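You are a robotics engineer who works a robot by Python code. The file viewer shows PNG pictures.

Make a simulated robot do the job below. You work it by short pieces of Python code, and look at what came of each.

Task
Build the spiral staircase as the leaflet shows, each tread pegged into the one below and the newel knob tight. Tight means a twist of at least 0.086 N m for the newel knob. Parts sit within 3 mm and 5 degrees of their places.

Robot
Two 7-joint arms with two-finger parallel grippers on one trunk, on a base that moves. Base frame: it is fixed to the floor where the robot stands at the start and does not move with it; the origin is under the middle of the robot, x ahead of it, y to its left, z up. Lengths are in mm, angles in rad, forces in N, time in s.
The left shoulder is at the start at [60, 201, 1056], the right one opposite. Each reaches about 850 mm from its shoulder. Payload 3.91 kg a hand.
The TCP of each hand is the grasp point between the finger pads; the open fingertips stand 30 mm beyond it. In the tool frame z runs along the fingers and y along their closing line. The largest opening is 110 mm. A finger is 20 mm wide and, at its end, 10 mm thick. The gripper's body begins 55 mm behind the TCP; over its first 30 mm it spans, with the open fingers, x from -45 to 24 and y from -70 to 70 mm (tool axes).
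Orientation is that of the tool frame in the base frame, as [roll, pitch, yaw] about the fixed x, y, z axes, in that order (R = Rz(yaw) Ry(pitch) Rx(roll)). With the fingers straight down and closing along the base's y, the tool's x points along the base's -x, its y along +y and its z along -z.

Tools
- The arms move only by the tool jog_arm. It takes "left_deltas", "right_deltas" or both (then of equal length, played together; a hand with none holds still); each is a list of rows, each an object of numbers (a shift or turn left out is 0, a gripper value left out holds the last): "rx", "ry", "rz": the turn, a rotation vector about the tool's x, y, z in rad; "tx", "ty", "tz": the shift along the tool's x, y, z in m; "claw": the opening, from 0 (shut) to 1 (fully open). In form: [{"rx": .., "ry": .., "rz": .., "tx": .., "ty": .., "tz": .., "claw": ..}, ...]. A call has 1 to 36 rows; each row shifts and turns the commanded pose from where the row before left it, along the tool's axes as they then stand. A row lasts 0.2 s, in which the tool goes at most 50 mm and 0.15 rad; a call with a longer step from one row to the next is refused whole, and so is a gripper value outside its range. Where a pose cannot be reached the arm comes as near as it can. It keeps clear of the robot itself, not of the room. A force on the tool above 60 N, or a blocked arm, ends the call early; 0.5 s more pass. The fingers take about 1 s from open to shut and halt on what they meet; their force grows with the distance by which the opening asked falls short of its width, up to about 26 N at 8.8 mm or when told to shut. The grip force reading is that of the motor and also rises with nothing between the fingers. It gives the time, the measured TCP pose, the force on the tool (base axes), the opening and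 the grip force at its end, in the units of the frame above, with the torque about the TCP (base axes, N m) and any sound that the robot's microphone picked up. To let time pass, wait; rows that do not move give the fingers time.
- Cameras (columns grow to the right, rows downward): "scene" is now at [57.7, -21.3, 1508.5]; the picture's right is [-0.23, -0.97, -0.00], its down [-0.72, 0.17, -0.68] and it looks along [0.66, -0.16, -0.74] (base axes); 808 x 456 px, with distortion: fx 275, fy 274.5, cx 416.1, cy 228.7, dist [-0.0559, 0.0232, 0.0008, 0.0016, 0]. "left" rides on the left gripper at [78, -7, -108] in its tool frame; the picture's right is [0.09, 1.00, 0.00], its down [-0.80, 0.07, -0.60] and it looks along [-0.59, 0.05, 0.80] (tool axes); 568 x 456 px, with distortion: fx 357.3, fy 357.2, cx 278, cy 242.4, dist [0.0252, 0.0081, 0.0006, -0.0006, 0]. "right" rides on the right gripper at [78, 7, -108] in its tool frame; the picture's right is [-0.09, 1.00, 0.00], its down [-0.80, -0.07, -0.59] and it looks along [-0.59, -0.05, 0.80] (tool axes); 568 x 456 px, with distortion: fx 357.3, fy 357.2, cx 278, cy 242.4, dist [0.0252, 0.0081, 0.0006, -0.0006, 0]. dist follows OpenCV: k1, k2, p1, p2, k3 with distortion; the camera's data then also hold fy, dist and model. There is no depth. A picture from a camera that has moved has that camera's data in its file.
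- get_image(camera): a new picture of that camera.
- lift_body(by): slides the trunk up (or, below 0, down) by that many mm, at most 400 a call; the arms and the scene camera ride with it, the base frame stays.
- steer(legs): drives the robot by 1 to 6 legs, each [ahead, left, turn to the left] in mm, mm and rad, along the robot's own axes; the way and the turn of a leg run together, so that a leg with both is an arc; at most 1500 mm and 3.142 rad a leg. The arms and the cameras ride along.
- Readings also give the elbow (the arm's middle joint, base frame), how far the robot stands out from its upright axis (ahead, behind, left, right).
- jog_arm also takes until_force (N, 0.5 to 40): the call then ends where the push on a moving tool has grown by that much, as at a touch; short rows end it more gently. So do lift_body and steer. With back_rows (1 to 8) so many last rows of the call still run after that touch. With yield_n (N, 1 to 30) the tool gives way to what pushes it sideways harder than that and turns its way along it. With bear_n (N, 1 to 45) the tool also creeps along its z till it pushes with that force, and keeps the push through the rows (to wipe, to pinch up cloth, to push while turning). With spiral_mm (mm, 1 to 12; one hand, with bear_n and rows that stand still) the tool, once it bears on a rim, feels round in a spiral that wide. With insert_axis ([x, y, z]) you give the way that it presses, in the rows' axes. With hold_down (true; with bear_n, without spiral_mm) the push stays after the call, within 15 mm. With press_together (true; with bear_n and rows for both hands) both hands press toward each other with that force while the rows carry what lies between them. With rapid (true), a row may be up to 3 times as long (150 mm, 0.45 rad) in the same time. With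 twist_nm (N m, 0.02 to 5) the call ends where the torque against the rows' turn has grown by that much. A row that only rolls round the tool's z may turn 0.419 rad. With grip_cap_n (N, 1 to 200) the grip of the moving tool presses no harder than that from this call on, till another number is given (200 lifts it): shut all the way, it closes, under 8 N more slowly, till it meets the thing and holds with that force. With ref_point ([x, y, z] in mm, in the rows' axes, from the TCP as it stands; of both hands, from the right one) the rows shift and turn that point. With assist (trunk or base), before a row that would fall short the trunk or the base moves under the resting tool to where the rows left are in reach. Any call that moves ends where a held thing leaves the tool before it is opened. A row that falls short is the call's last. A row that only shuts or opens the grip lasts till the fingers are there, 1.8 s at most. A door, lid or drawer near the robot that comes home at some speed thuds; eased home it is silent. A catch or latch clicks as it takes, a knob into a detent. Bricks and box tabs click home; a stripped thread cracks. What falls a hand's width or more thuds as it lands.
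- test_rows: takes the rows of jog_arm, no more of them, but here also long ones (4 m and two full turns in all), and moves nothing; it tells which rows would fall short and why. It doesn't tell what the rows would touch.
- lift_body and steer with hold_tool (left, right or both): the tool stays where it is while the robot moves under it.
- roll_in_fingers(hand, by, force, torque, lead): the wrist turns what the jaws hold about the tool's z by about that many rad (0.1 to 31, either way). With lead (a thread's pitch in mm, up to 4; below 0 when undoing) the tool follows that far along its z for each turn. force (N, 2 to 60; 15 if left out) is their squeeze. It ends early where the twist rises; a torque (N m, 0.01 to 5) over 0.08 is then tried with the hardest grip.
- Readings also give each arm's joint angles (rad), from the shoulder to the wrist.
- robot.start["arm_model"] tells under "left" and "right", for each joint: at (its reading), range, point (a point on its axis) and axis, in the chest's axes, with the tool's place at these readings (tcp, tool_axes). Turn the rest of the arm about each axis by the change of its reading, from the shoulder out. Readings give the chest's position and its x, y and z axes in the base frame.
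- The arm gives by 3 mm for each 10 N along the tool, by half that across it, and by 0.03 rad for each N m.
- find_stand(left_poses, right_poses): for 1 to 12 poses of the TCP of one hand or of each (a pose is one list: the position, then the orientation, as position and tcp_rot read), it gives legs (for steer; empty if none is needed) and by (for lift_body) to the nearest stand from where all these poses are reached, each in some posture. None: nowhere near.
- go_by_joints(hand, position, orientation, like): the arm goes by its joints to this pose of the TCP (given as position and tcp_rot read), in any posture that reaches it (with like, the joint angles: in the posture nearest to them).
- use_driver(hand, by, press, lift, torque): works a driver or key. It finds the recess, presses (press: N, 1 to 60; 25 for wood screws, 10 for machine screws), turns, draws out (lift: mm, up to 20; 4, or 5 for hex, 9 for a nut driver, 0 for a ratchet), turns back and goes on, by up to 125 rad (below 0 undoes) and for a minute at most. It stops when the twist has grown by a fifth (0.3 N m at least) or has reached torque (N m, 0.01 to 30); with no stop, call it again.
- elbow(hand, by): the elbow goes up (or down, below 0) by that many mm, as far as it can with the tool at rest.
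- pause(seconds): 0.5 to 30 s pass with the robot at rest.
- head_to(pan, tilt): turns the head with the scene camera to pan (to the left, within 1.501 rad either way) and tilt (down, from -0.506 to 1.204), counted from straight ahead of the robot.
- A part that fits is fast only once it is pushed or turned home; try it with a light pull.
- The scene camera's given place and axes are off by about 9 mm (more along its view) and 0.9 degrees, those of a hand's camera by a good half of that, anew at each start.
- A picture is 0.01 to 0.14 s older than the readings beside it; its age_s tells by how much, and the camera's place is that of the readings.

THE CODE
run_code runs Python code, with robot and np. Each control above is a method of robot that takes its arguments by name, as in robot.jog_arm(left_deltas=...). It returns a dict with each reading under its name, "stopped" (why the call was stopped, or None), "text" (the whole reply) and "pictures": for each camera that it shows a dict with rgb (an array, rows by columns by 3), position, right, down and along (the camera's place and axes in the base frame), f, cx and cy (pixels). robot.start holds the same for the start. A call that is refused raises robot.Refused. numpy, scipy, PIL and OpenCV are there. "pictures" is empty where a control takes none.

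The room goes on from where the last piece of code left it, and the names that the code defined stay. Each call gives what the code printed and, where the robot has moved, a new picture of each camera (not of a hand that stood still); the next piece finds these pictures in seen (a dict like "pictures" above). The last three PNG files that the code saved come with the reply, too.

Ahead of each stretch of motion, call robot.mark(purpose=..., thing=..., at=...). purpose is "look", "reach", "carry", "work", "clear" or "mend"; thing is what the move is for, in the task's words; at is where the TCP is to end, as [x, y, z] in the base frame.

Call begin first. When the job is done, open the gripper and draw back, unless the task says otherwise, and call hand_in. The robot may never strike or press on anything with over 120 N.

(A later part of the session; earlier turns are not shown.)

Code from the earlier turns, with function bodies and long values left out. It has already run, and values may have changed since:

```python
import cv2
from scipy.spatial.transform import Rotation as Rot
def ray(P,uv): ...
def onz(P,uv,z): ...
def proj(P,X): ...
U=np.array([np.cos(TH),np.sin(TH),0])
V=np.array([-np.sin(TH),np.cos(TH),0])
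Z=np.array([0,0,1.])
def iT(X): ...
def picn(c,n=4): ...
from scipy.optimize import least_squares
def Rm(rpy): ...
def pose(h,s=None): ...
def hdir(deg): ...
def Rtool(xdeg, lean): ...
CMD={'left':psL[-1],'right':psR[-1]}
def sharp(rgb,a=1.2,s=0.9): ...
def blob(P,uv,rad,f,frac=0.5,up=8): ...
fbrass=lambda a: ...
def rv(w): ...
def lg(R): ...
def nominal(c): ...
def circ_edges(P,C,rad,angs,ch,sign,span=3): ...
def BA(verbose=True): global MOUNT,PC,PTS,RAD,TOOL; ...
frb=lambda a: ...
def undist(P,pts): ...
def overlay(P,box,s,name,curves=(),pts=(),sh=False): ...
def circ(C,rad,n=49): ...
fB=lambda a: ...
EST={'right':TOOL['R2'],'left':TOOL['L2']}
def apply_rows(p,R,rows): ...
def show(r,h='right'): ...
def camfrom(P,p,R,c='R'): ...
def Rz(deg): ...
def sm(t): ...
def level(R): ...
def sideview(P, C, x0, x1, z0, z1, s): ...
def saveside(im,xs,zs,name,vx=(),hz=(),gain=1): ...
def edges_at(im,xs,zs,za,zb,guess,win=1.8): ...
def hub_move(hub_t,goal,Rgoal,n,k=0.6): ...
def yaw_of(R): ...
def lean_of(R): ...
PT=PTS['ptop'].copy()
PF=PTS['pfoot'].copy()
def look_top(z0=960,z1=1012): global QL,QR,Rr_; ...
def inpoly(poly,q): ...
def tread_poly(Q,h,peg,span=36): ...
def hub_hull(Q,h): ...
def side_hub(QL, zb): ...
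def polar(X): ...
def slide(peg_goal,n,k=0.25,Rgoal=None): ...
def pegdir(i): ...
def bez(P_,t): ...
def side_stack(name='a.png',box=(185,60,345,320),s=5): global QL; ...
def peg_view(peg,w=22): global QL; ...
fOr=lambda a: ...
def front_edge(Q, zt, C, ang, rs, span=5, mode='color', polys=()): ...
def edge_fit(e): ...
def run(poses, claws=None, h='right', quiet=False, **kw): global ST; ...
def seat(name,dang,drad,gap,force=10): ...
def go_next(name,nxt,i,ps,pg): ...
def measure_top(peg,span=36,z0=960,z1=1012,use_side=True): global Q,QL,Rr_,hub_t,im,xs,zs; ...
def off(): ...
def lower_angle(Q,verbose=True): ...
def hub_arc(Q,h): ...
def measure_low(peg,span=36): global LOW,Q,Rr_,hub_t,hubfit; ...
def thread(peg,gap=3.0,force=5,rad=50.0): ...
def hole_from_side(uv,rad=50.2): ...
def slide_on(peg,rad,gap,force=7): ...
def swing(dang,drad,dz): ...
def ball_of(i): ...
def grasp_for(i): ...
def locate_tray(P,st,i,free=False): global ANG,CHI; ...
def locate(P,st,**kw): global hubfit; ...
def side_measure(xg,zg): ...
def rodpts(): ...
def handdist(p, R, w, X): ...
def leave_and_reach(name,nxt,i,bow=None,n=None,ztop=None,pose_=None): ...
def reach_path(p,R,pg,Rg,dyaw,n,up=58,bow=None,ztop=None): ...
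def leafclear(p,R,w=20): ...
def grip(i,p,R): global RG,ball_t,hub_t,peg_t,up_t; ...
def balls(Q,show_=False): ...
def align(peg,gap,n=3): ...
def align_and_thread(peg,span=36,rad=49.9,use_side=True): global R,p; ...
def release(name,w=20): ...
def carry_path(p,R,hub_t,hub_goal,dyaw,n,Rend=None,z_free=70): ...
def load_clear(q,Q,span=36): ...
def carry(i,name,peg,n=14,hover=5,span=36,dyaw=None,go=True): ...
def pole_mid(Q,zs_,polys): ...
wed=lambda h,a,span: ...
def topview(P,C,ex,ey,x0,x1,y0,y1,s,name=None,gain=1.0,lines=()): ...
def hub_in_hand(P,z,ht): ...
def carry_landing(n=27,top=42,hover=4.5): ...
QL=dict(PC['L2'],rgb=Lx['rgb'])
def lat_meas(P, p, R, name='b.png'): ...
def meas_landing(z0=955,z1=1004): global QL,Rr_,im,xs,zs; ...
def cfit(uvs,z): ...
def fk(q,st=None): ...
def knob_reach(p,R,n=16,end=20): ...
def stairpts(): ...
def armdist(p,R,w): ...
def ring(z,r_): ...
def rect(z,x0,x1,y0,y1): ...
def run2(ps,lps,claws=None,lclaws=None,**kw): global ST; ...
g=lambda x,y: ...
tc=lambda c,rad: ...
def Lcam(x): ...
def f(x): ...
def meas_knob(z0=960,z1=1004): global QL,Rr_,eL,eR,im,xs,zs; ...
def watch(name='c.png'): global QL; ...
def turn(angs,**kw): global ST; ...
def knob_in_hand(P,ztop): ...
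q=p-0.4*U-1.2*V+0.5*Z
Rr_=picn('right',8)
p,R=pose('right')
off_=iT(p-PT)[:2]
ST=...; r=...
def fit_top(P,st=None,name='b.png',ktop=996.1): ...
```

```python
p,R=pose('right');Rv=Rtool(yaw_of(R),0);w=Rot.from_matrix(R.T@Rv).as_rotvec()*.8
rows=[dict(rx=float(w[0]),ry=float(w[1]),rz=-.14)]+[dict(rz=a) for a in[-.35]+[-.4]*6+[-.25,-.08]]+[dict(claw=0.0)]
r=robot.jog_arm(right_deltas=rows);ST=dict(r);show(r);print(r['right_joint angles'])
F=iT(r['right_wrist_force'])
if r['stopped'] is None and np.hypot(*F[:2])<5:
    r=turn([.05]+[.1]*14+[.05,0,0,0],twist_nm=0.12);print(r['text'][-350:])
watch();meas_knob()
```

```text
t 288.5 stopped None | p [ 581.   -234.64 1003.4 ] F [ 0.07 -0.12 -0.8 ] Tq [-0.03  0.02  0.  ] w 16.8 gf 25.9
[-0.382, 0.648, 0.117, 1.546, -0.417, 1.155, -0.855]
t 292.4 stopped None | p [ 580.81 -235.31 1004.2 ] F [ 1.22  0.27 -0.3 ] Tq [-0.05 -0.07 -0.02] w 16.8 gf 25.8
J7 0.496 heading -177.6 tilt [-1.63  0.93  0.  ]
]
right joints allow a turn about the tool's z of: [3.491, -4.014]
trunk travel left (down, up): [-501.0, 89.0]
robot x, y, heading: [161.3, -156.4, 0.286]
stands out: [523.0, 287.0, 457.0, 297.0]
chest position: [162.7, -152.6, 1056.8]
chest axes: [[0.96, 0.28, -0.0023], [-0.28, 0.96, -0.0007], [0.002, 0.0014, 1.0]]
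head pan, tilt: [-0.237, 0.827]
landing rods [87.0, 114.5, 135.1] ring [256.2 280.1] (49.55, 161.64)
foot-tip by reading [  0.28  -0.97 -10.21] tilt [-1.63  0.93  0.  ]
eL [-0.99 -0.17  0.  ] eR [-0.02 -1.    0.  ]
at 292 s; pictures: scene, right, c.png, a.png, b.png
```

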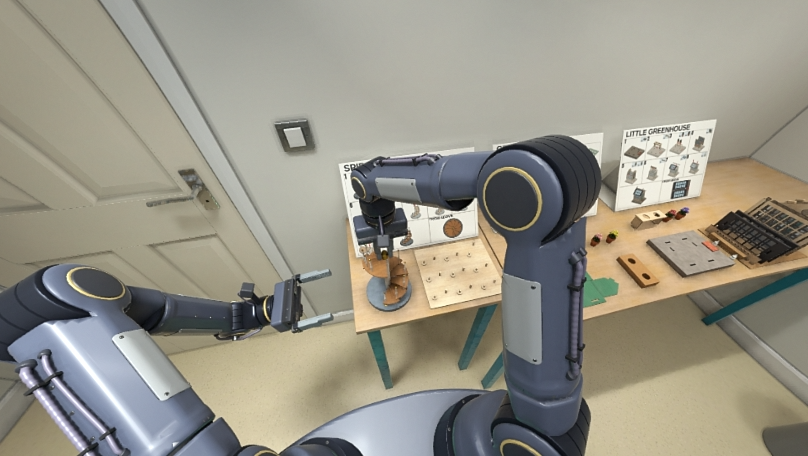

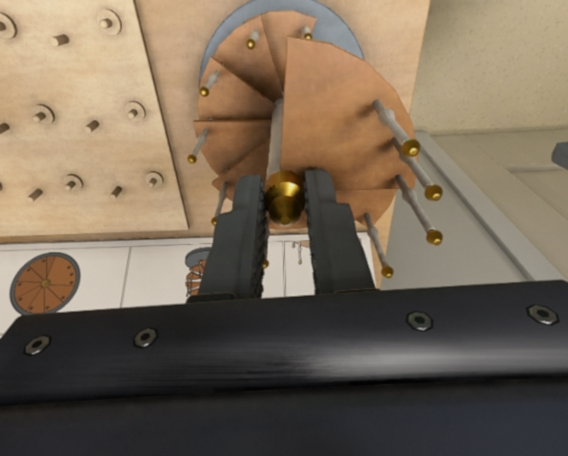

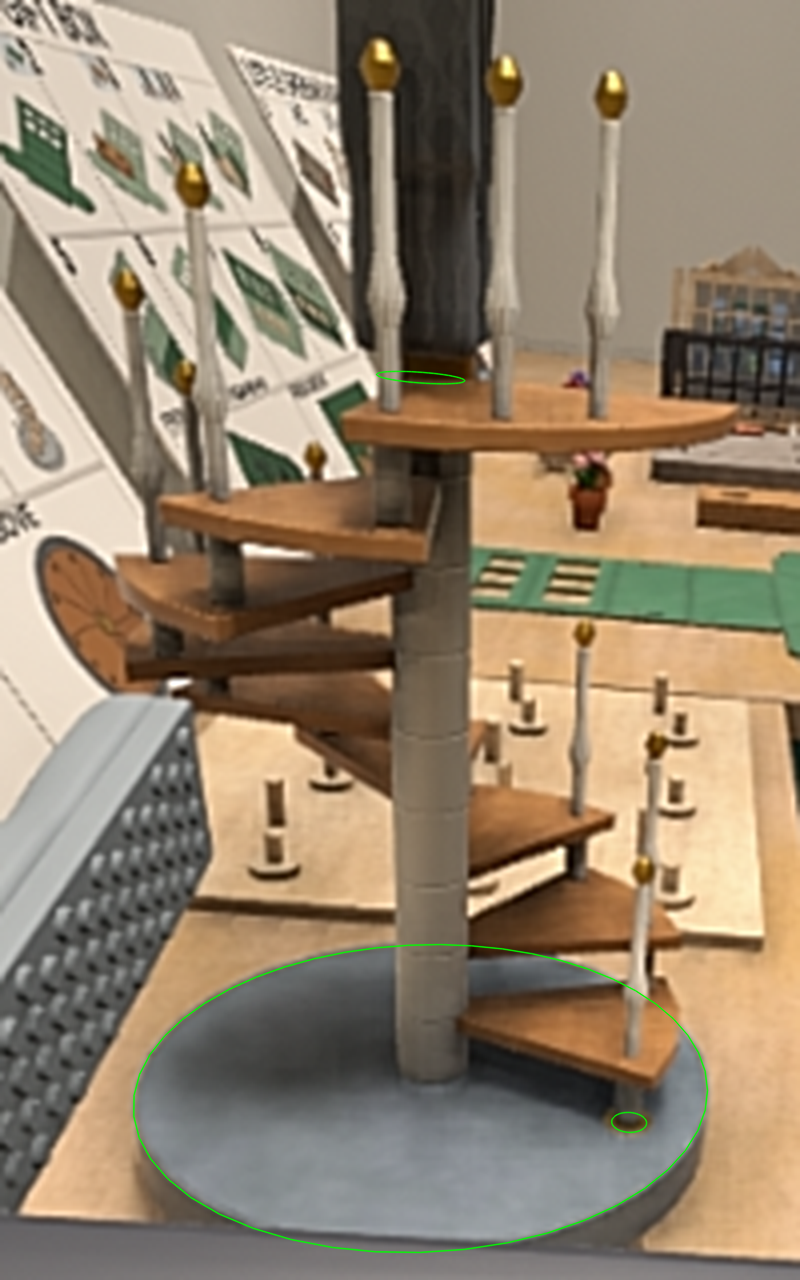

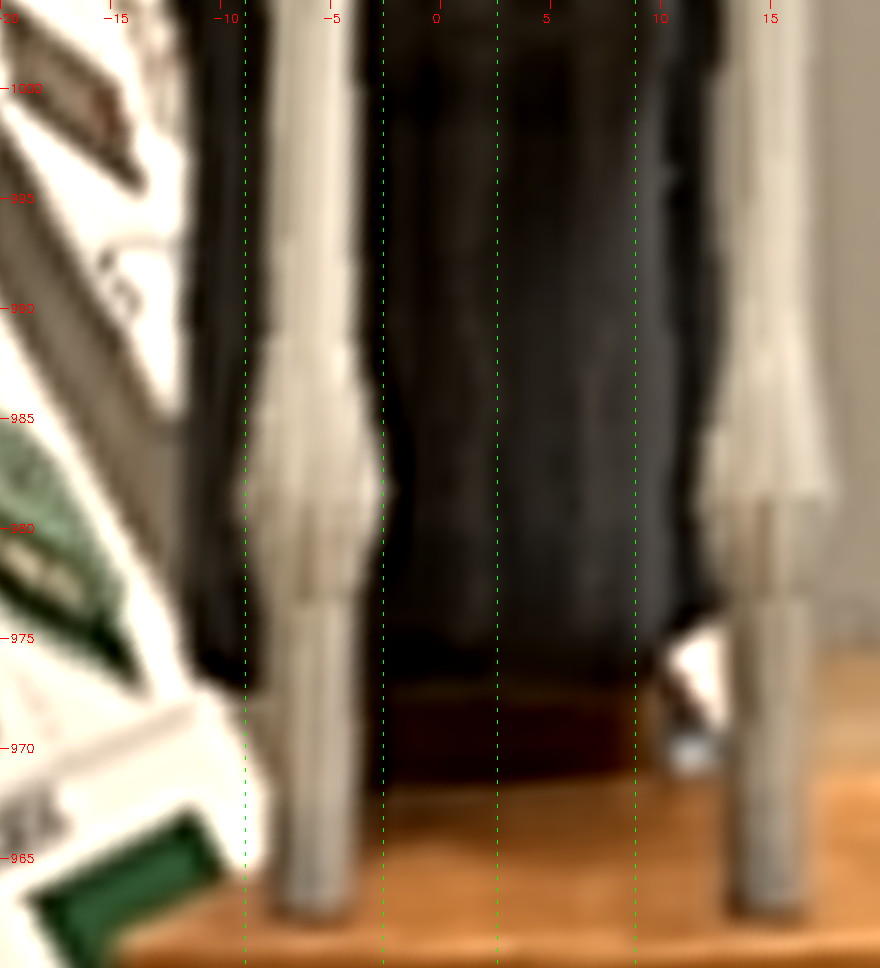

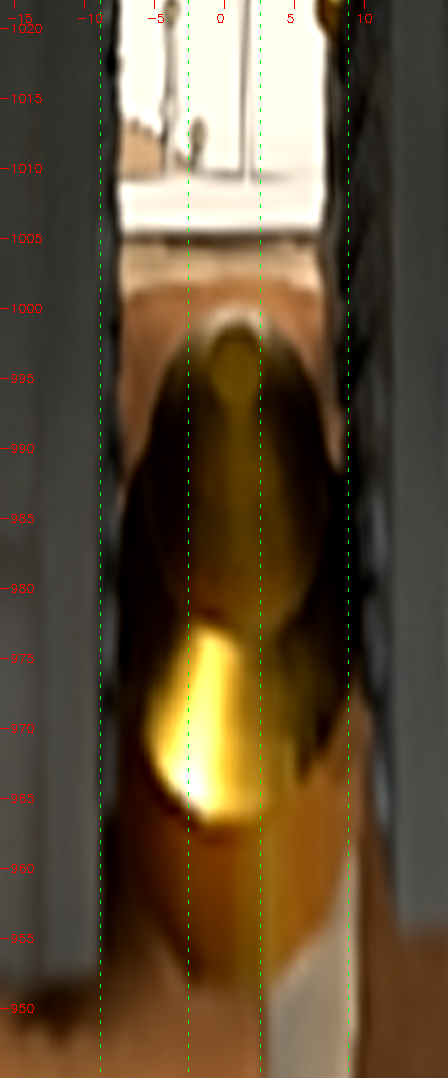

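```python
def turn(angs,lead=1.0,**kw):
    global ST
    r=robot.jog_arm(right_deltas=[dict(rz=float(a),tz=float(a/6.283*lead/1000)) for a in angs],**kw);ST=dict(r);p,R=pose('right');EST['right']=(p,R);CMD['right']=(p,R)
    show(r);print('J7',r['right_joint angles'][6],'heading %.1f'%yaw_of(R),'tilt',iT(np.cross(Z,-R[:,2]))*1000);return r
def twist(n=20):
    t=[]
    for i in range(n):
        g=robot.get_image(camera='left')
        if 'right_torque' not in g: return None
        t.append(np.r_[iT(g['right_torque']),iT(g['right_wrist_force'])])
    t=np.array(t);return t.mean(0).round(3),t.std(0).round(3)
print(twist())
r=turn([.05]+[.1]*14+[.05,0,0],twist_nm=0.12);print(twist())
watch();meas_knob()
```

```text
None
t 296.3 stopped None | p [ 579.29 -233.72 1003.7 ] F [-1.55  0.04 -0.4 ] Tq [ 0.01  0.14 -0.01] w 16.8 gf 25.6
J7 1.784 heading 96.7 tilt [-5.27  2.    0.  ]
None
landing rods [85.2, 111.7, 132.2] ring [257.4 281.8] (51.49, 159.39)
foot-tip by reading [ -1.18   0.6  -10.71] tilt [-5.27  2.    0.  ]
eL [-0.99 -0.17  0.  ] eR [-1.   -0.06  0.  ]
at 296 s; pictures: scene, right, c.png, a.png, b.png
```

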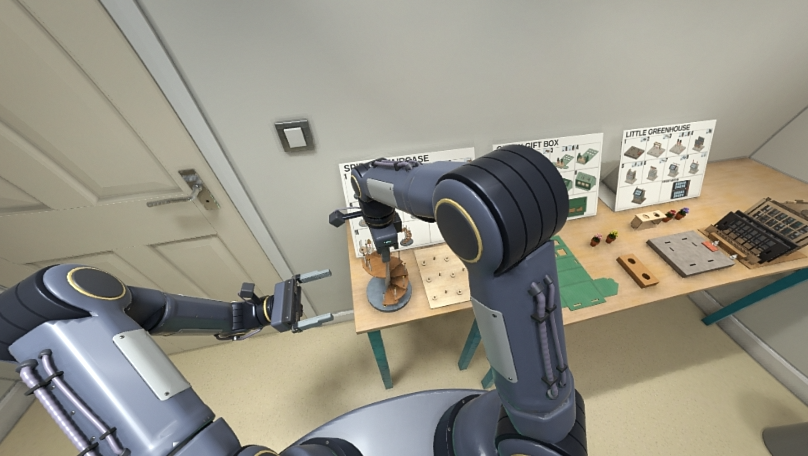

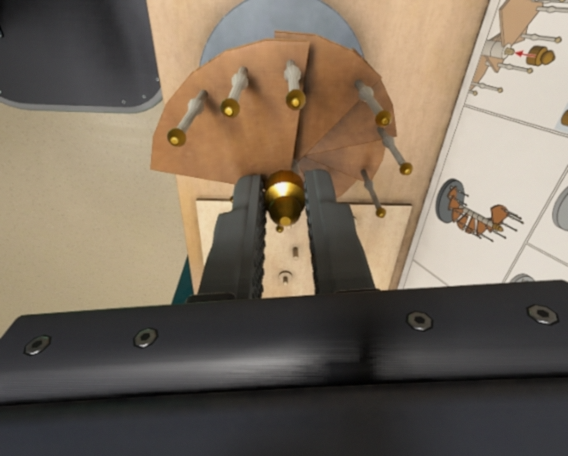

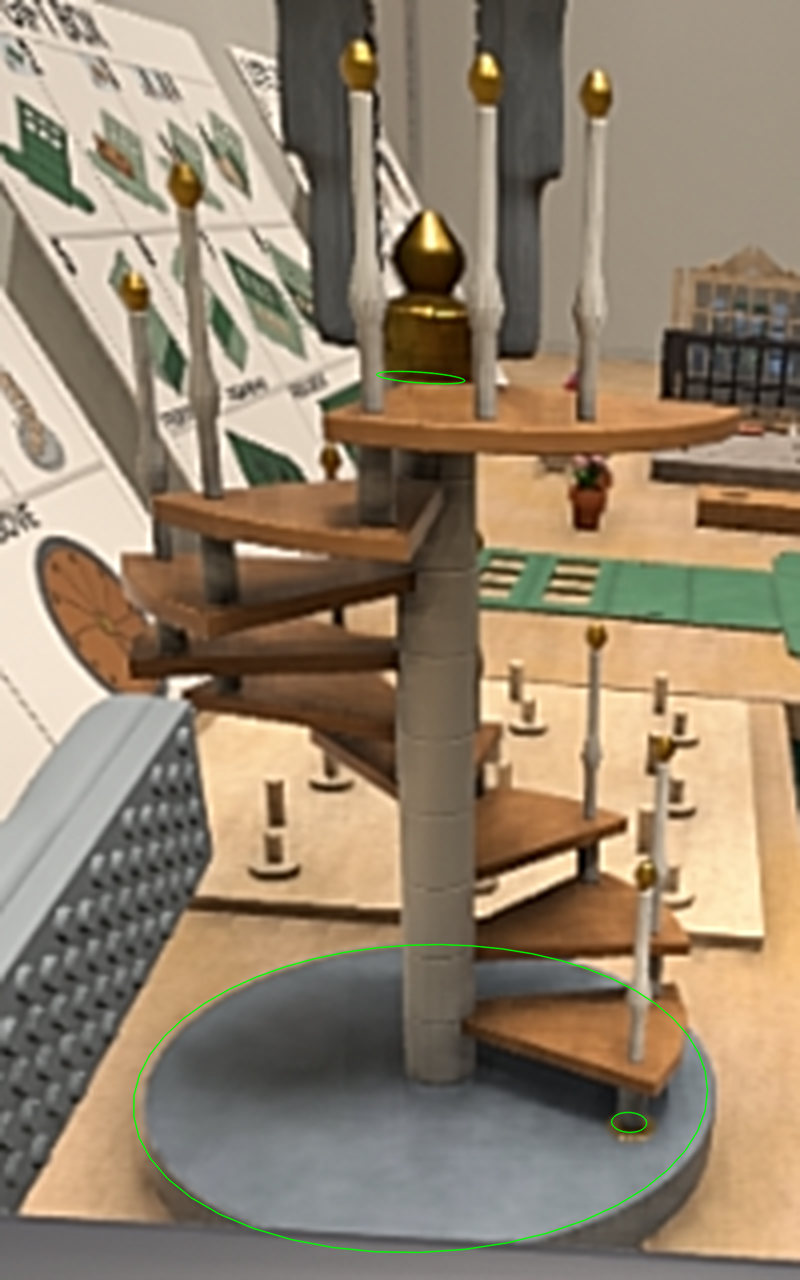

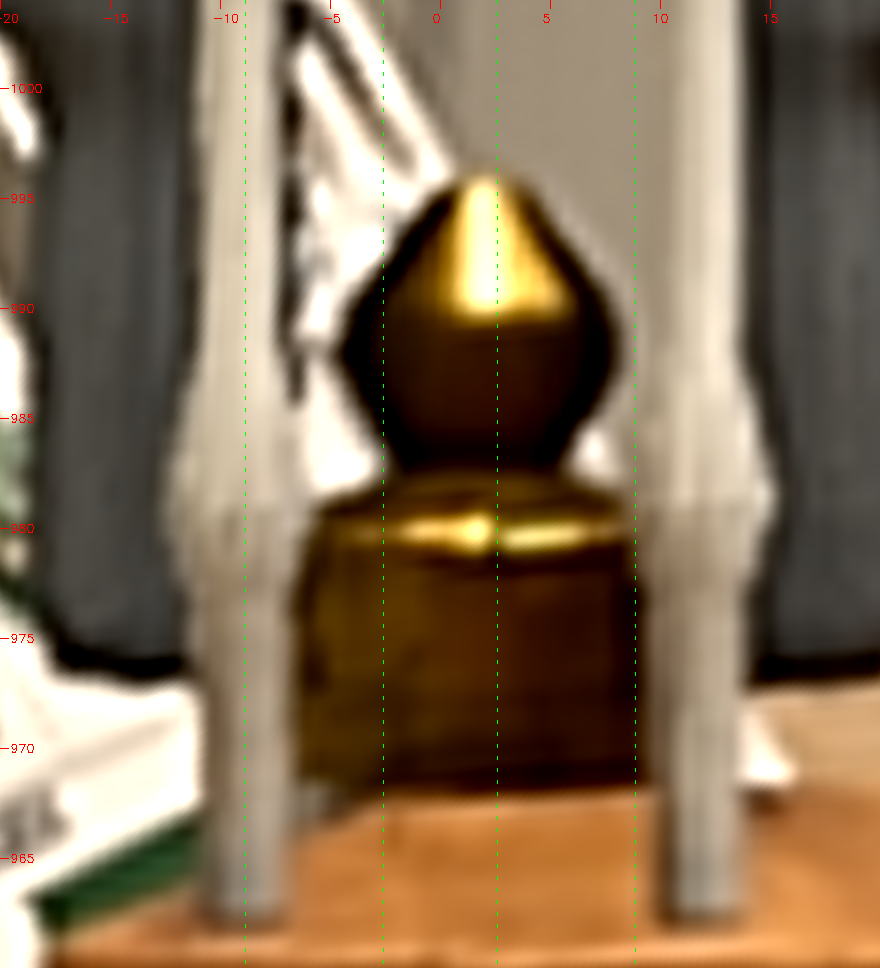

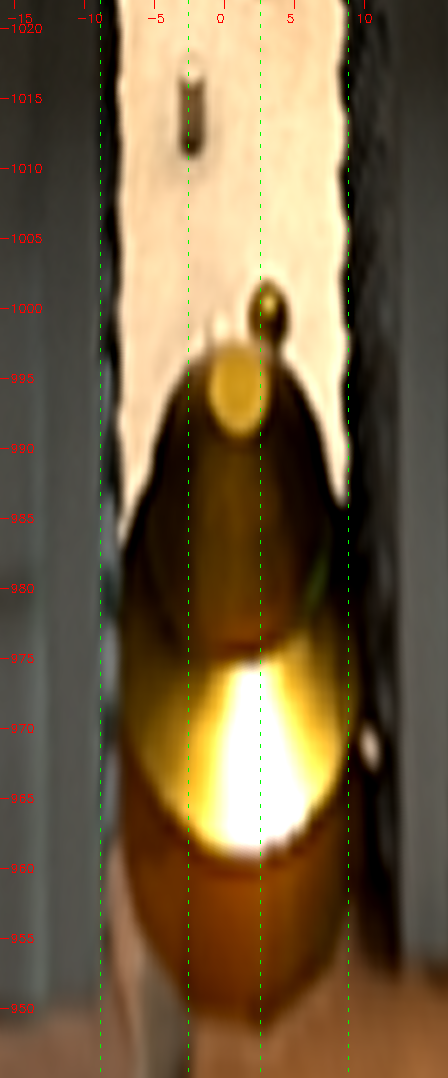

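```python
def base_now(name='c.png',draw=True):
    global QL,PFn
    Lx=picn('left',16);QL=dict(PC['L3'],rgb=Lx['rgb']);c=globals().get('PFn',PF).copy()
    for it in range(2):
        rim=circ_edges(QL,c,RAD,np.r_[np.arange(-30,45,4.),np.arange(150,182,4.),np.arange(295,330,4.)],frb,1,4 if it==0 else 2)
        X=np.array([onz(QL,q,PF[2])[:2] for q in rim]);s=least_squares(lambda c_:np.hypot(*(X-c_).T)-RAD,c[:2],loss='cauchy',f_scale=.4);c=np.r_[s.x,PF[2]]
    PFn=c;ub,d=blob(QL,proj(QL,c+hdir(globals().get('BA',160))*50)[0],9,fbrass,.5);d_=iT(onz(QL,ub,PF[2])-c)
    print('base shift',iT(c-PF),'ring r %.1f angle %.1f'%(np.hypot(*d_[:2]),np.degrees(np.arctan2(d_[1],d_[0]))))
    an=np.arange(60,150,.05);X=np.array([c*[1,1,0]+hdir(a)*50.1+Z*z for z in(1000,1003,1006) for a in an]);q=proj(QL,X)
    out=[]
    for a0 in LA:
        b=c*[1,1,0]+hdir(a0)*50.2+Z*1013.4;ub,d=blob(QL,proj(QL,b)[0],10,fbrass,.5);o,dd=ray(QL,ub)
        t=least_squares(lambda t:[np.hypot(*(o+dd*t[0]-c)[:2])-50.2],[240]).x[0];e=iT(o+dd*t-c);out.append(round(float(np.degrees(np.arctan2(e[1],e[0]))),1))
    print('landing balls',out,'z %.1f'%(e[2]+c[2]))
    if draw: overlay(QL,(100,0,300,320),4,name,[circ(c,RAD)],sh=True)
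    return out
LA=[90,110,130];LA=base_now(draw=False)
r=turn([0,0,0,.02]+[.04]*12+[0,0],bear_n=12,twist_nm=0.125);LA=base_now()
```

```text
Traceback (most recent call last):
  File "code114", line 17, in <module>
    LA=[90,110,130];LA=base_now(draw=False)
                       ~~~~~~~~^^^^^^^^^^^^
  File "code114", line 7, in base_now
    PFn=c;ub,d=blob(QL,proj(QL,c+hdir(globals().get('BA',160))*50)[0],9,fbrass,.5);d_=iT(onz(QL,ub,PF[2])-c)
                                 ~~~~^^^^^^^^^^^^^^^^^^^^^^^^^
  File "code8", line 8, in hdir
    def hdir(deg): a=np.radians(deg); return T(np.cos(a),np.sin(a),0)
                     ~~~~~~~~~~^^^^^
TypeError: loop of ufunc does not support argument 0 of type function which has no callable radians method
at 296 s; pictures: none, as the robot has not moved
```

```python
def base_now(name='c.png',draw=True):
    global QL,PFn,RINGA,LANDA
    Lx=picn('left',16);QL=dict(PC['L3'],rgb=Lx['rgb']);c=PFn.copy()
    for it in range(2):
        rim=circ_edges(QL,c,RAD,np.r_[np.arange(-30,45,4.),np.arange(150,182,4.),np.arange(295,330,4.)],frb,1,4 if it==0 else 2)
        X=np.array([onz(QL,q,PF[2])[:2] for q in rim]);s=least_squares(lambda c_:np.hypot(*(X-c_).T)-RAD,c[:2],loss='cauchy',f_scale=.4);c=np.r_[s.x,PF[2]]
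    PFn=c;ub,d=blob(QL,proj(QL,c+hdir(RINGA)*50)[0],9,fbrass,.5);d_=iT(onz(QL,ub,PF[2])-c);RINGA=float(np.degrees(np.arctan2(d_[1],d_[0])))
    print('base shift',iT(c-PF),'ring r %.1f angle %.1f'%(np.hypot(*d_[:2]),RINGA))
    out=[]
    try:
        for a0 in LANDA:
            b=c*[1,1,0]+hdir(a0)*50.2+Z*1013.4;ub,d=blob(QL,proj(QL,b)[0],10,fbrass,.5);o,dd=ray(QL,ub)
            t=least_squares(lambda t:[np.hypot(*(o+dd*t[0]-c)[:2])-50.2],[240]).x[0];e=iT(o+dd*t-c);out.append(round(float(np.degrees(np.arctan2(e[1],e[0]))),1))
        print('landing balls',out,'z %.1f'%(e[2]+c[2]));LANDA=out
    except Exception as ex: print('balls',ex)
    if draw: overlay(QL,(100,0,300,320),4,name,[circ(c,RAD)],sh=True)
RINGA=160.;LANDA=[90,110,130];base_now(draw=False)
r=turn([0,0,0,.02]+[.04]*12+[0,0],bear_n=12,twist_nm=0.125);base_now()
```

```text
base shift [-2.03 -0.19  0.  ] ring r 49.7 angle 158.4
landing balls [88.9, 108.7, 128.5] z 1013.3
t 300.1 stopped None | p [ 580.29 -234.22 1001.5 ] F [-4.94 -0.84 13.1 ] Tq [-0.03  0.1   0.08] w 16.6 gf 25.4
J7 2.197 heading 68.4 tilt [-1.64  1.29  0.  ]
base shift [-1.82  0.31  0.  ] ring r 49.4 angle 158.3
landing balls [86.3, 106.1, 125.7] z 1013.2
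at 300 s; pictures: scene, right, c.png
```

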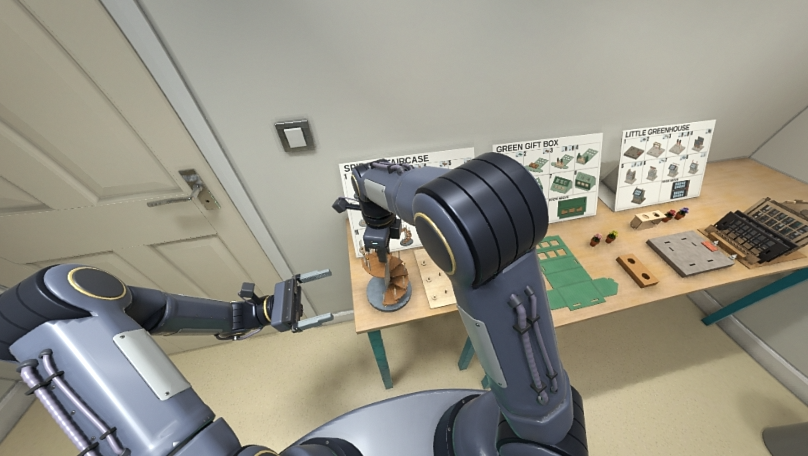

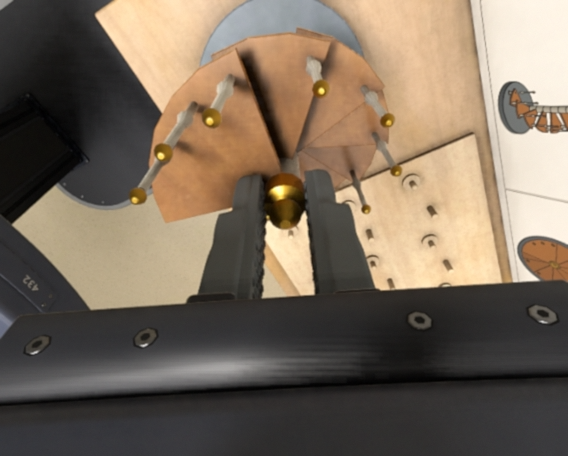

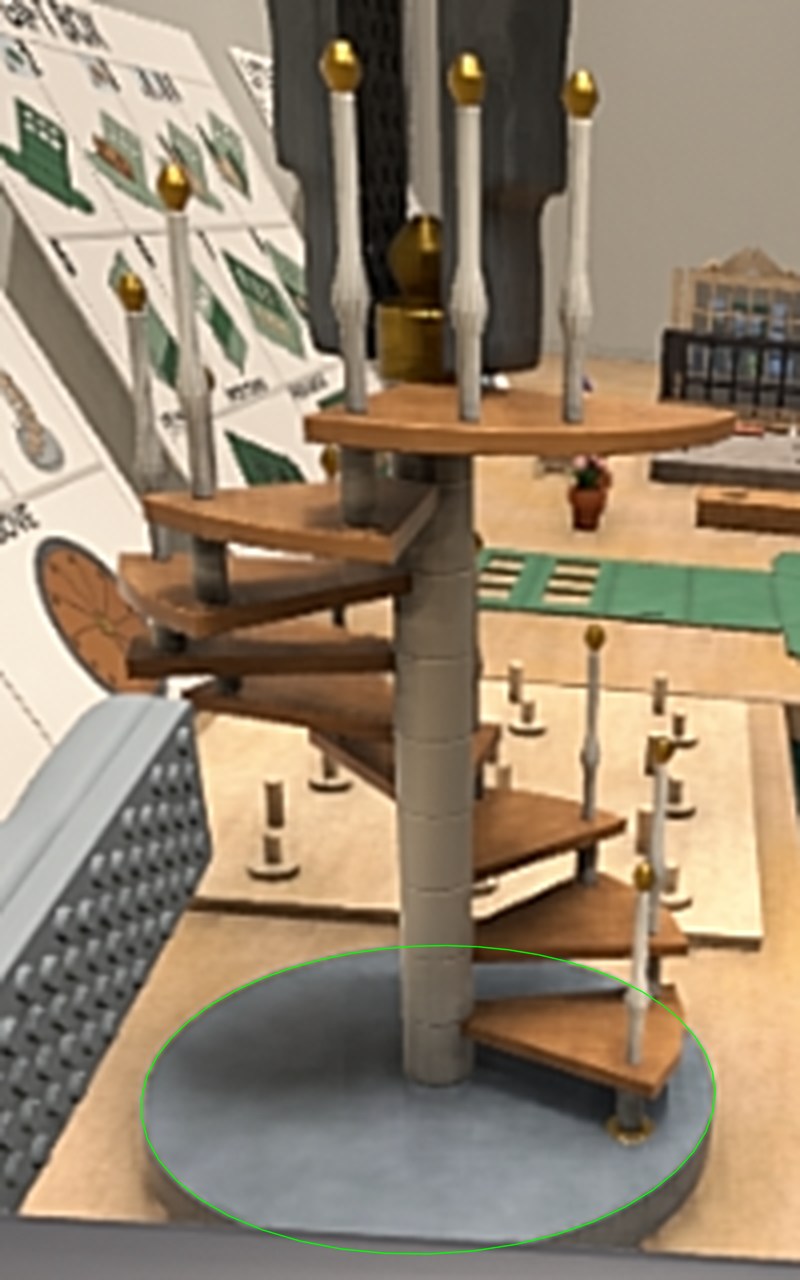

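```python
def twist(n=8):
    global ST
    t=[]
    for i in range(n):
        g=robot.pause(seconds=0.5);t.append(np.r_[iT(g['right_torque']),iT(g['right_mean force'])])
    ST=dict(g);t=np.array(t);print('twist readings',t[:,2].round(2),'mean %.3f'%t[:,2].mean(),'force',t[0,3:],t[-1,3:],'clock',g['clock']);return t[:,2].mean()
twist(8);base_now(draw=False)
Lx=picn('left',16);QL=dict(PC['L3'],rgb=Lx['rgb'])
im,xs,zs,eL=sideview(dict(QL,rgb=sharp(QL['rgb'])),PT,-26,26,955,1000,20);saveside(im,xs,zs,'a.png',gain=1.2)
```

```text
twist readings [ 0.06  0.04  0.05  0.   -0.01  0.06  0.02  0.03] mean 0.031 force [-4.72 -0.83 11.99] [-4.31  0.98 10.11] clock 304.2
base shift [-1.85  0.07  0.  ] ring r 49.5 angle 158.5
landing balls [86.1, 105.8, 125.4] z 1013.2
at 304 s; pictures: scene, a.png
```

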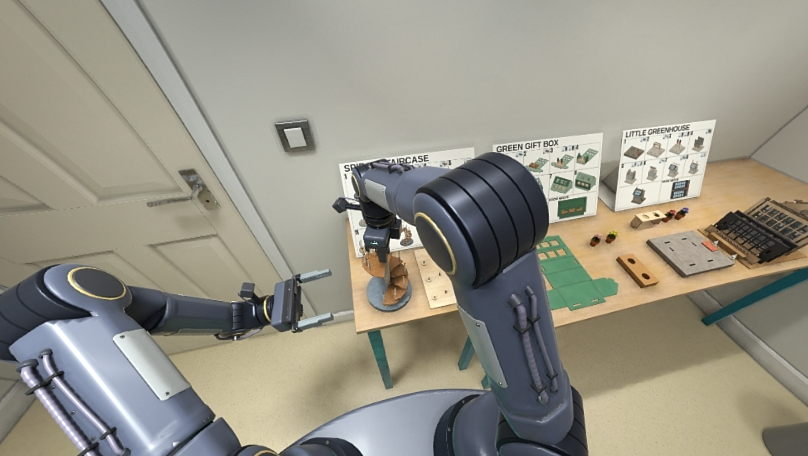

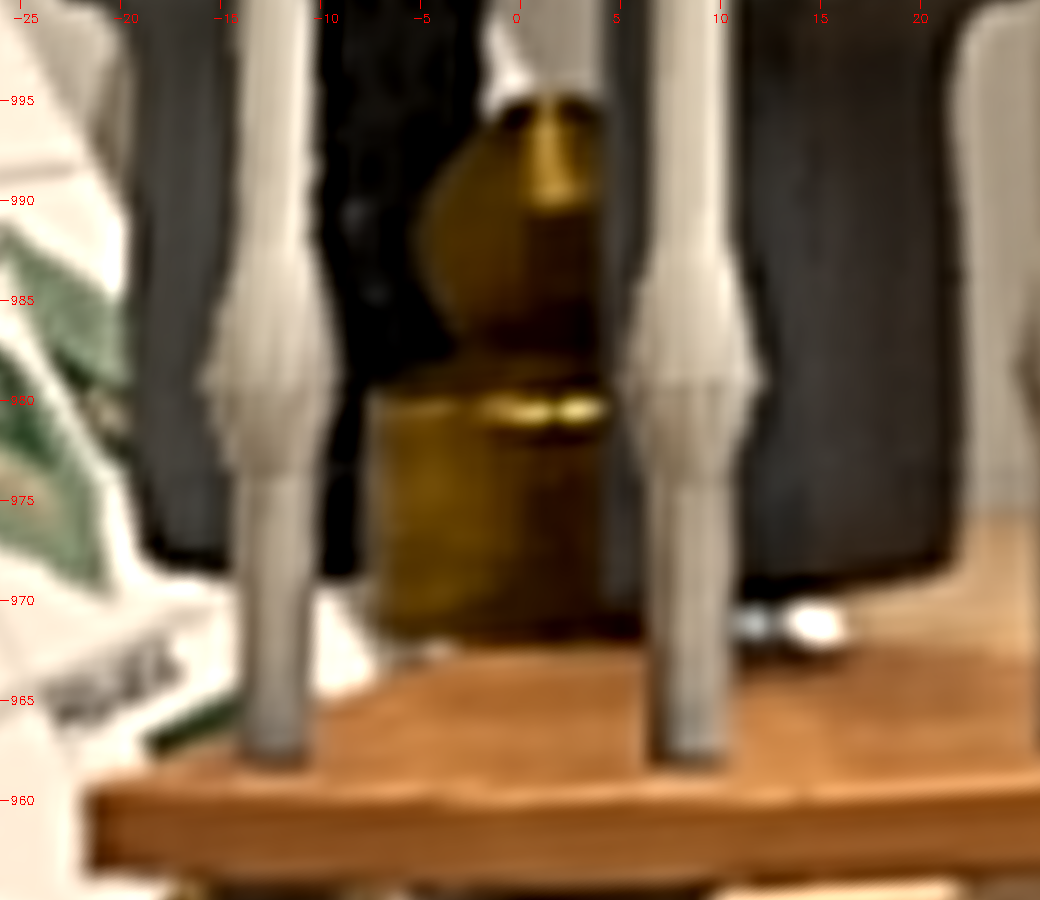

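```python
def turn2(angs,shift=np.zeros(3),lead=1.0,**kw):
    global ST
    p,R=pose('right');rows=[dict(rz=float(a),tz=float(a/6.283*lead/1000)) for a in angs];d=R.T@shift/1000;rows[0].update(tx=float(d[0]),ty=float(d[1]))
    y0=yaw_of(R);r=robot.jog_arm(right_deltas=rows,**kw);ST=dict(r);p,R=pose('right');EST['right']=(p,R);CMD['right']=(p,R)
    show(r);print('J7',r['right_joint angles'][6],'heading %.1f'%yaw_of(R),'turned %.3f of %.3f'%(np.radians((y0-yaw_of(R))%360),sum(angs)),'tilt',iT(np.cross(Z,-R[:,2]))*1000);return r
def knob_side():
    global im,xs,zs
    im,xs,zs,eL=sideview(dict(QL,rgb=sharp(QL['rgb'])),PT,-26,26,955,1000,20);saveside(im,xs,zs,'a.png',gain=1.2)
r=turn2([.02]+[.04]*8+[.02],shift=-0.8*U,bear_n=11,twist_nm=0.11);base_now();knob_side()
```

```text
t 307.3 stopped None | p [ 579.43 -233.97 1000.3 ] F [-1.81  0.95 10.1 ] Tq [-0.    0.09  0.05] w 16.6 gf 26.4
J7 2.499 heading 47.5 turned 0.364 of 0.360 tilt [ 4.82 -6.58  0.  ]
base shift [-1.85 -0.04  0.  ] ring r 49.7 angle 158.3
landing balls [84.8, 104.6, 124.3] z 1013.3
at 307 s; pictures: scene, right, c.png, a.png
```

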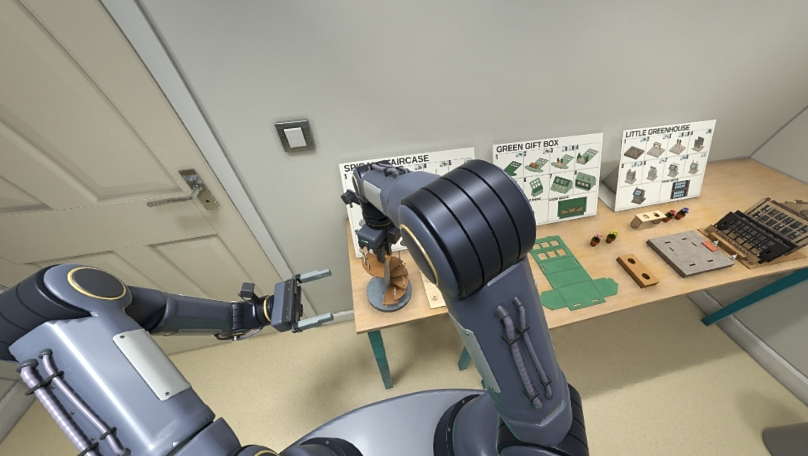

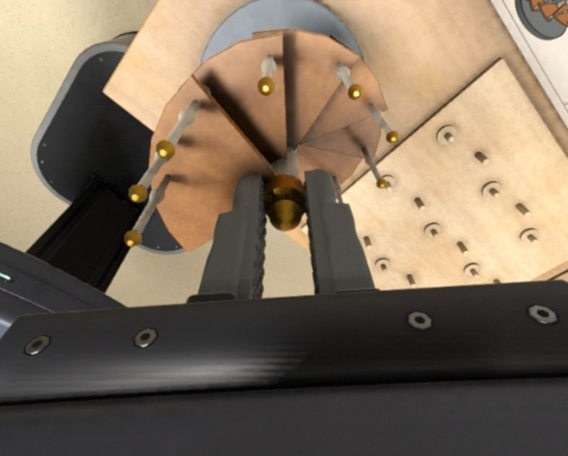

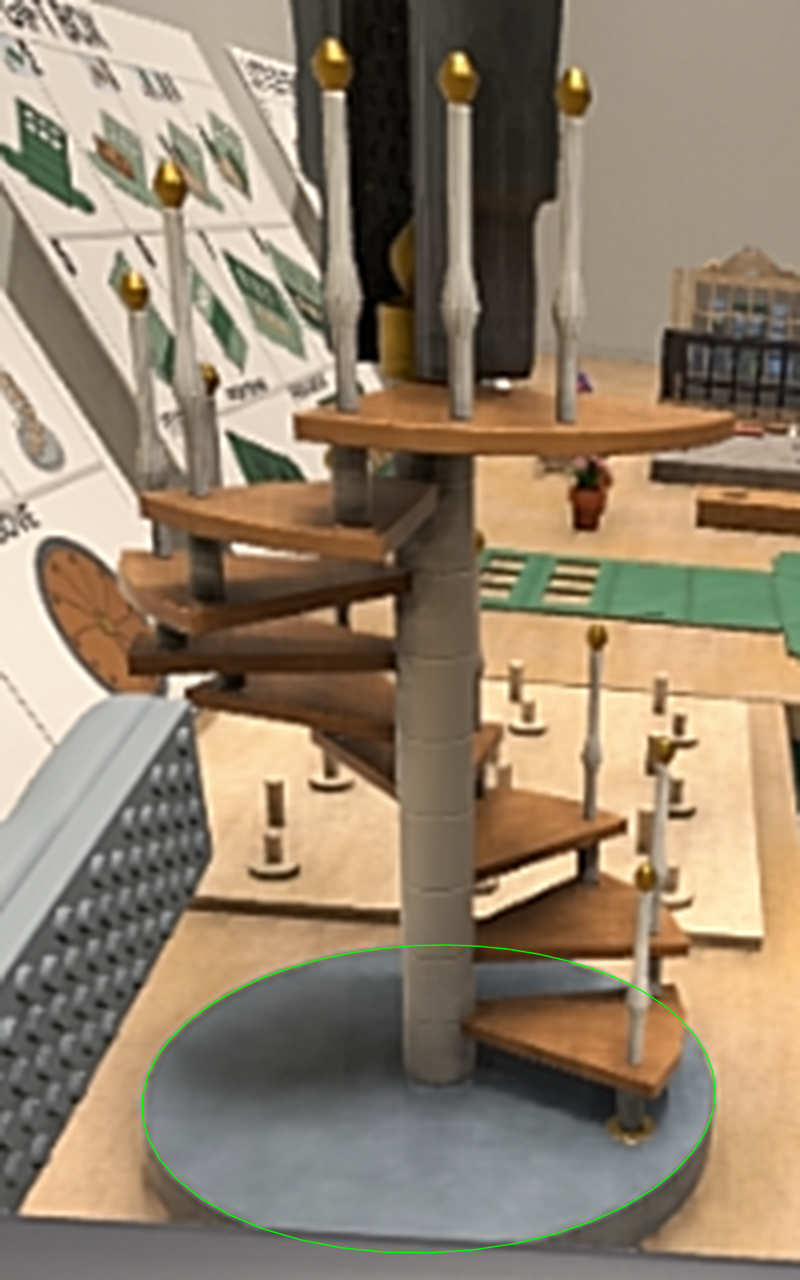

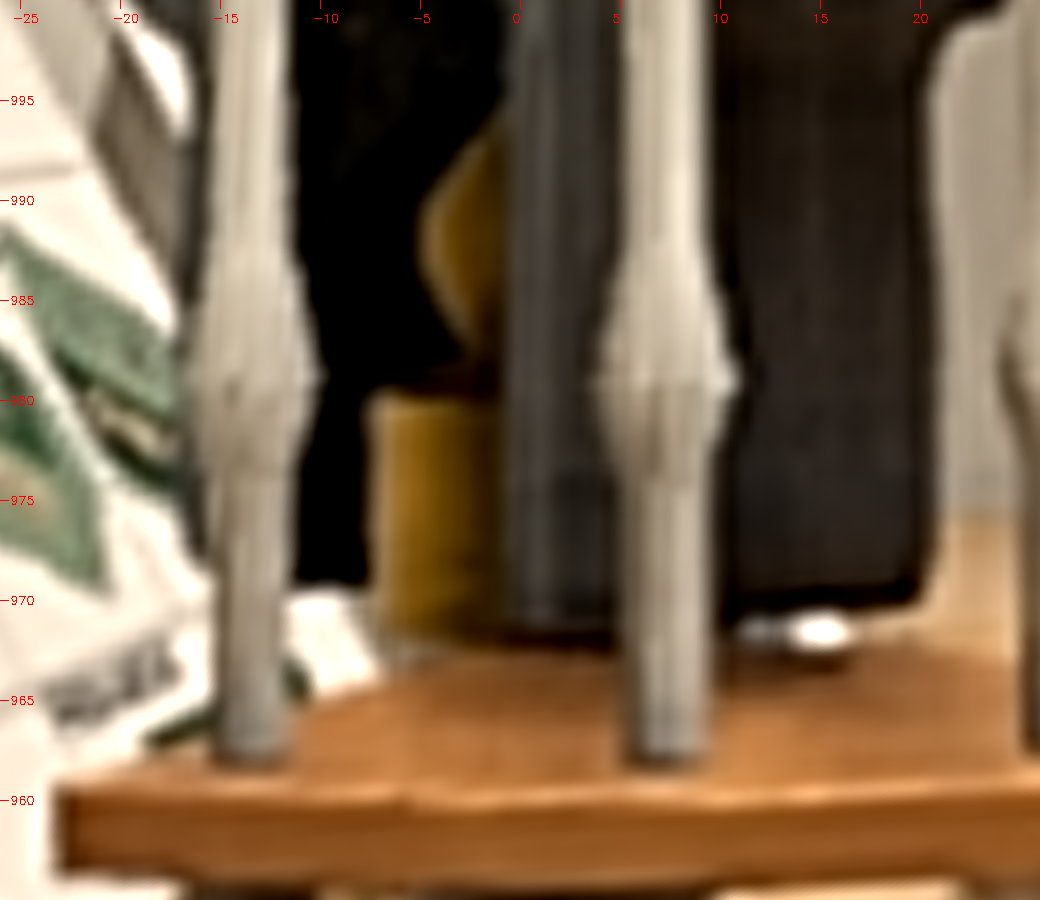

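```python
p,R=pose('right');Rv=Rtool(yaw_of(R),0);w=Rot.from_matrix(R.T@Rv).as_rotvec()*.6;d=R.T@(-0.9*U+0.3*V)/1000
rows=[dict(tz=-.003,tx=float(d[0]),ty=float(d[1])),dict(claw=27/110),dict(tz=-.0032,rx=float(w[0]),ry=float(w[1]),rz=-.12)]+[dict(rz=a) for a in(-.33,-.4,-.38,-.25,-.09)]+[dict(claw=0.0)]
r=robot.jog_arm(right_deltas=rows);ST=dict(r);show(r);print(r['right_joint angles'])
base_now(draw=False);knob_side();Rr_=picn('right',8);knob_in_hand(Rr_,8.5)
```

```text
t 310.2 stopped None | p [ 578.1  -233.89 1001.  ] F [-2.   1.  -0.9] Tq [0.02 0.05 0.03] w 16.6 gf 25.8
[-0.747, 0.684, -0.417, 1.557, -0.075, 1.089, 1.182]
base shift [-1.97 -0.17  0.  ] ring r 49.5 angle 158.3
landing balls [84.8, 104.7, 124.3] z 1013.5
top px [286.5 226.9] 9.4 in tool [-2.97  0.45  8.5 ]
at 310 s; pictures: scene, right, a.png, b.png
```

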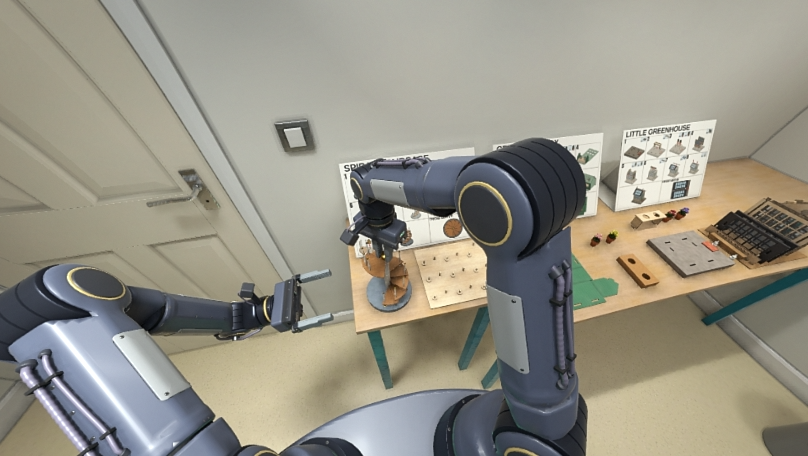

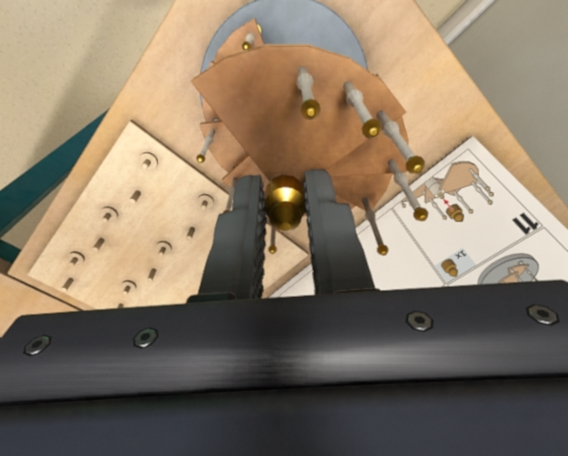

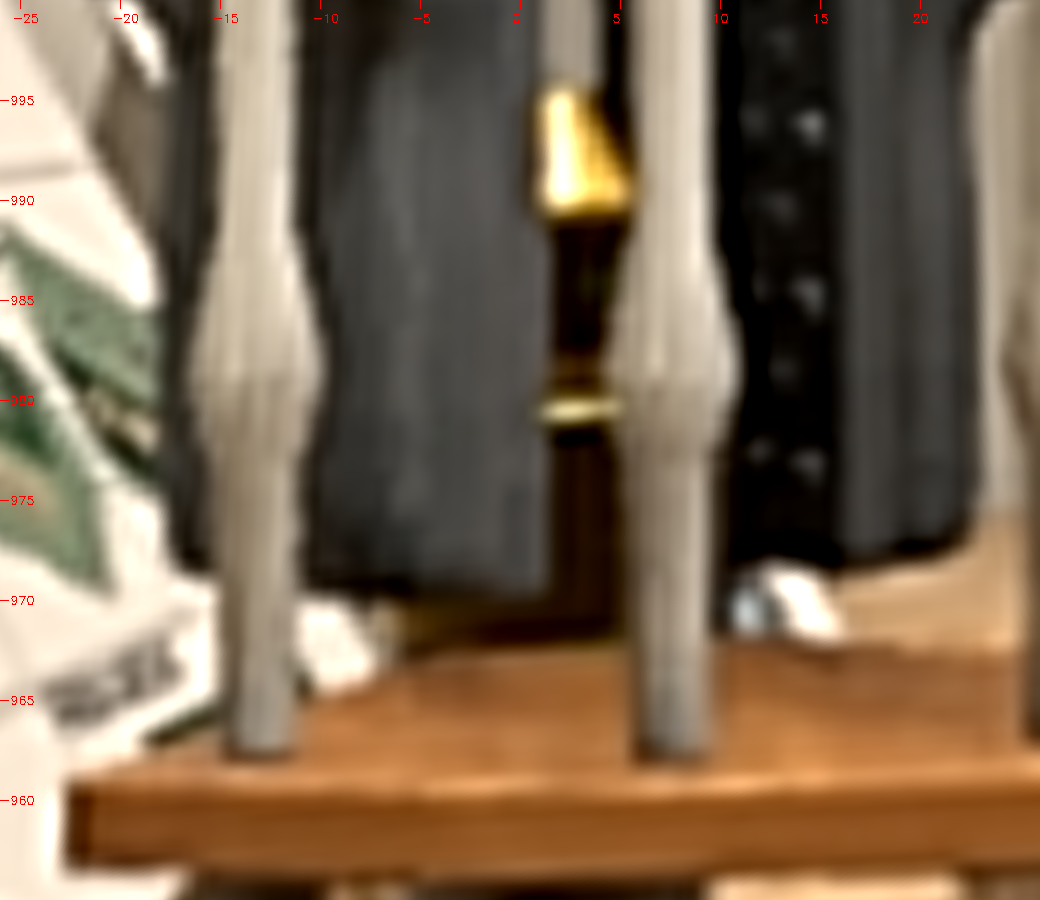

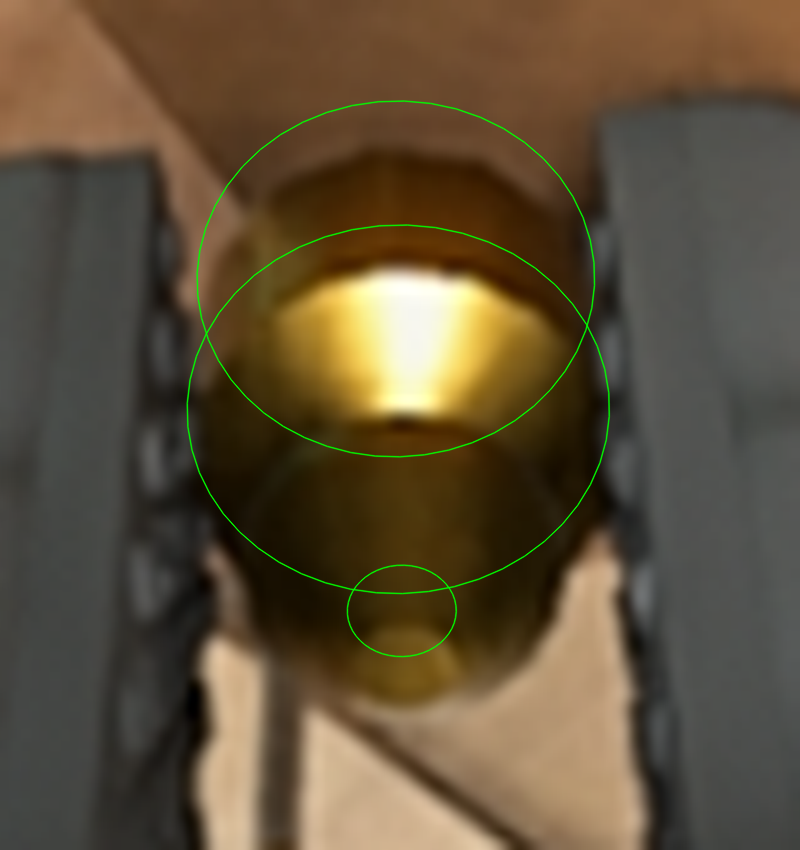

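```python
p,R=pose('right');d=R.T@(-0.3*U+0.15*V)/1000
rows=[dict(claw=23/110),dict(tz=-.0028,tx=-.0012+float(d[0]),ty=float(d[1])),dict(),dict(claw=0.0)]
r=robot.jog_arm(right_deltas=rows);ST=dict(r);show(r)
base_now(draw=False);knob_side();Rr_=picn('right',8);knob_in_hand(Rr_,8.3)
if pose('right')[0][2]>1002.4:
    y0=yaw_of(pose('right')[1])
    rows=[dict(tz=.0025),dict(tz=.0017),dict(rz=.02)]+[dict(rz=.045,tz=.00003) for i in range(10)]
    r=robot.jog_arm(right_deltas=rows,twist_nm=0.11);ST=dict(r);show(r);print('turned',np.radians((y0-yaw_of(pose('right')[1]))%360))
    base_now();knob_side()
```

```text
t 311.9 stopped None | p [ 578.77 -234.09 1004.6 ] F [ 0.24 -0.59  0.  ] Tq [ 0.02 -0.01  0.01] w 16.7 gf 26.0
base shift [-1.97 -0.26  0.  ] ring r 49.7 angle 158.0
landing balls [84.9, 104.8, 124.4] z 1013.5
top px [288.1 225.7] 9.9 in tool [-2.32  1.13  8.3 ]
t 315.6 stopped stopped in row 9 (right hand): the torque grew by the amount asked; the commanded pose is now the measured one | p [ 578.62 -234.25 1004.2 ] F [ 1.07  0.1  -0.2 ] Tq [-0.03  0.05  0.03] w 16.6 gf 26.1
['stopped in row 9 (right hand): the torque grew by the amount asked; the commanded pose is now the measured one']
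turned 0.2520000000000003
base shift [-2.03 -0.97  0.  ] ring r 50.0 angle 158.0
landing balls [84.5, 104.4, 124.2] z 1014.0
at 316 s; pictures: scene, right, b.png, c.png, a.png
```

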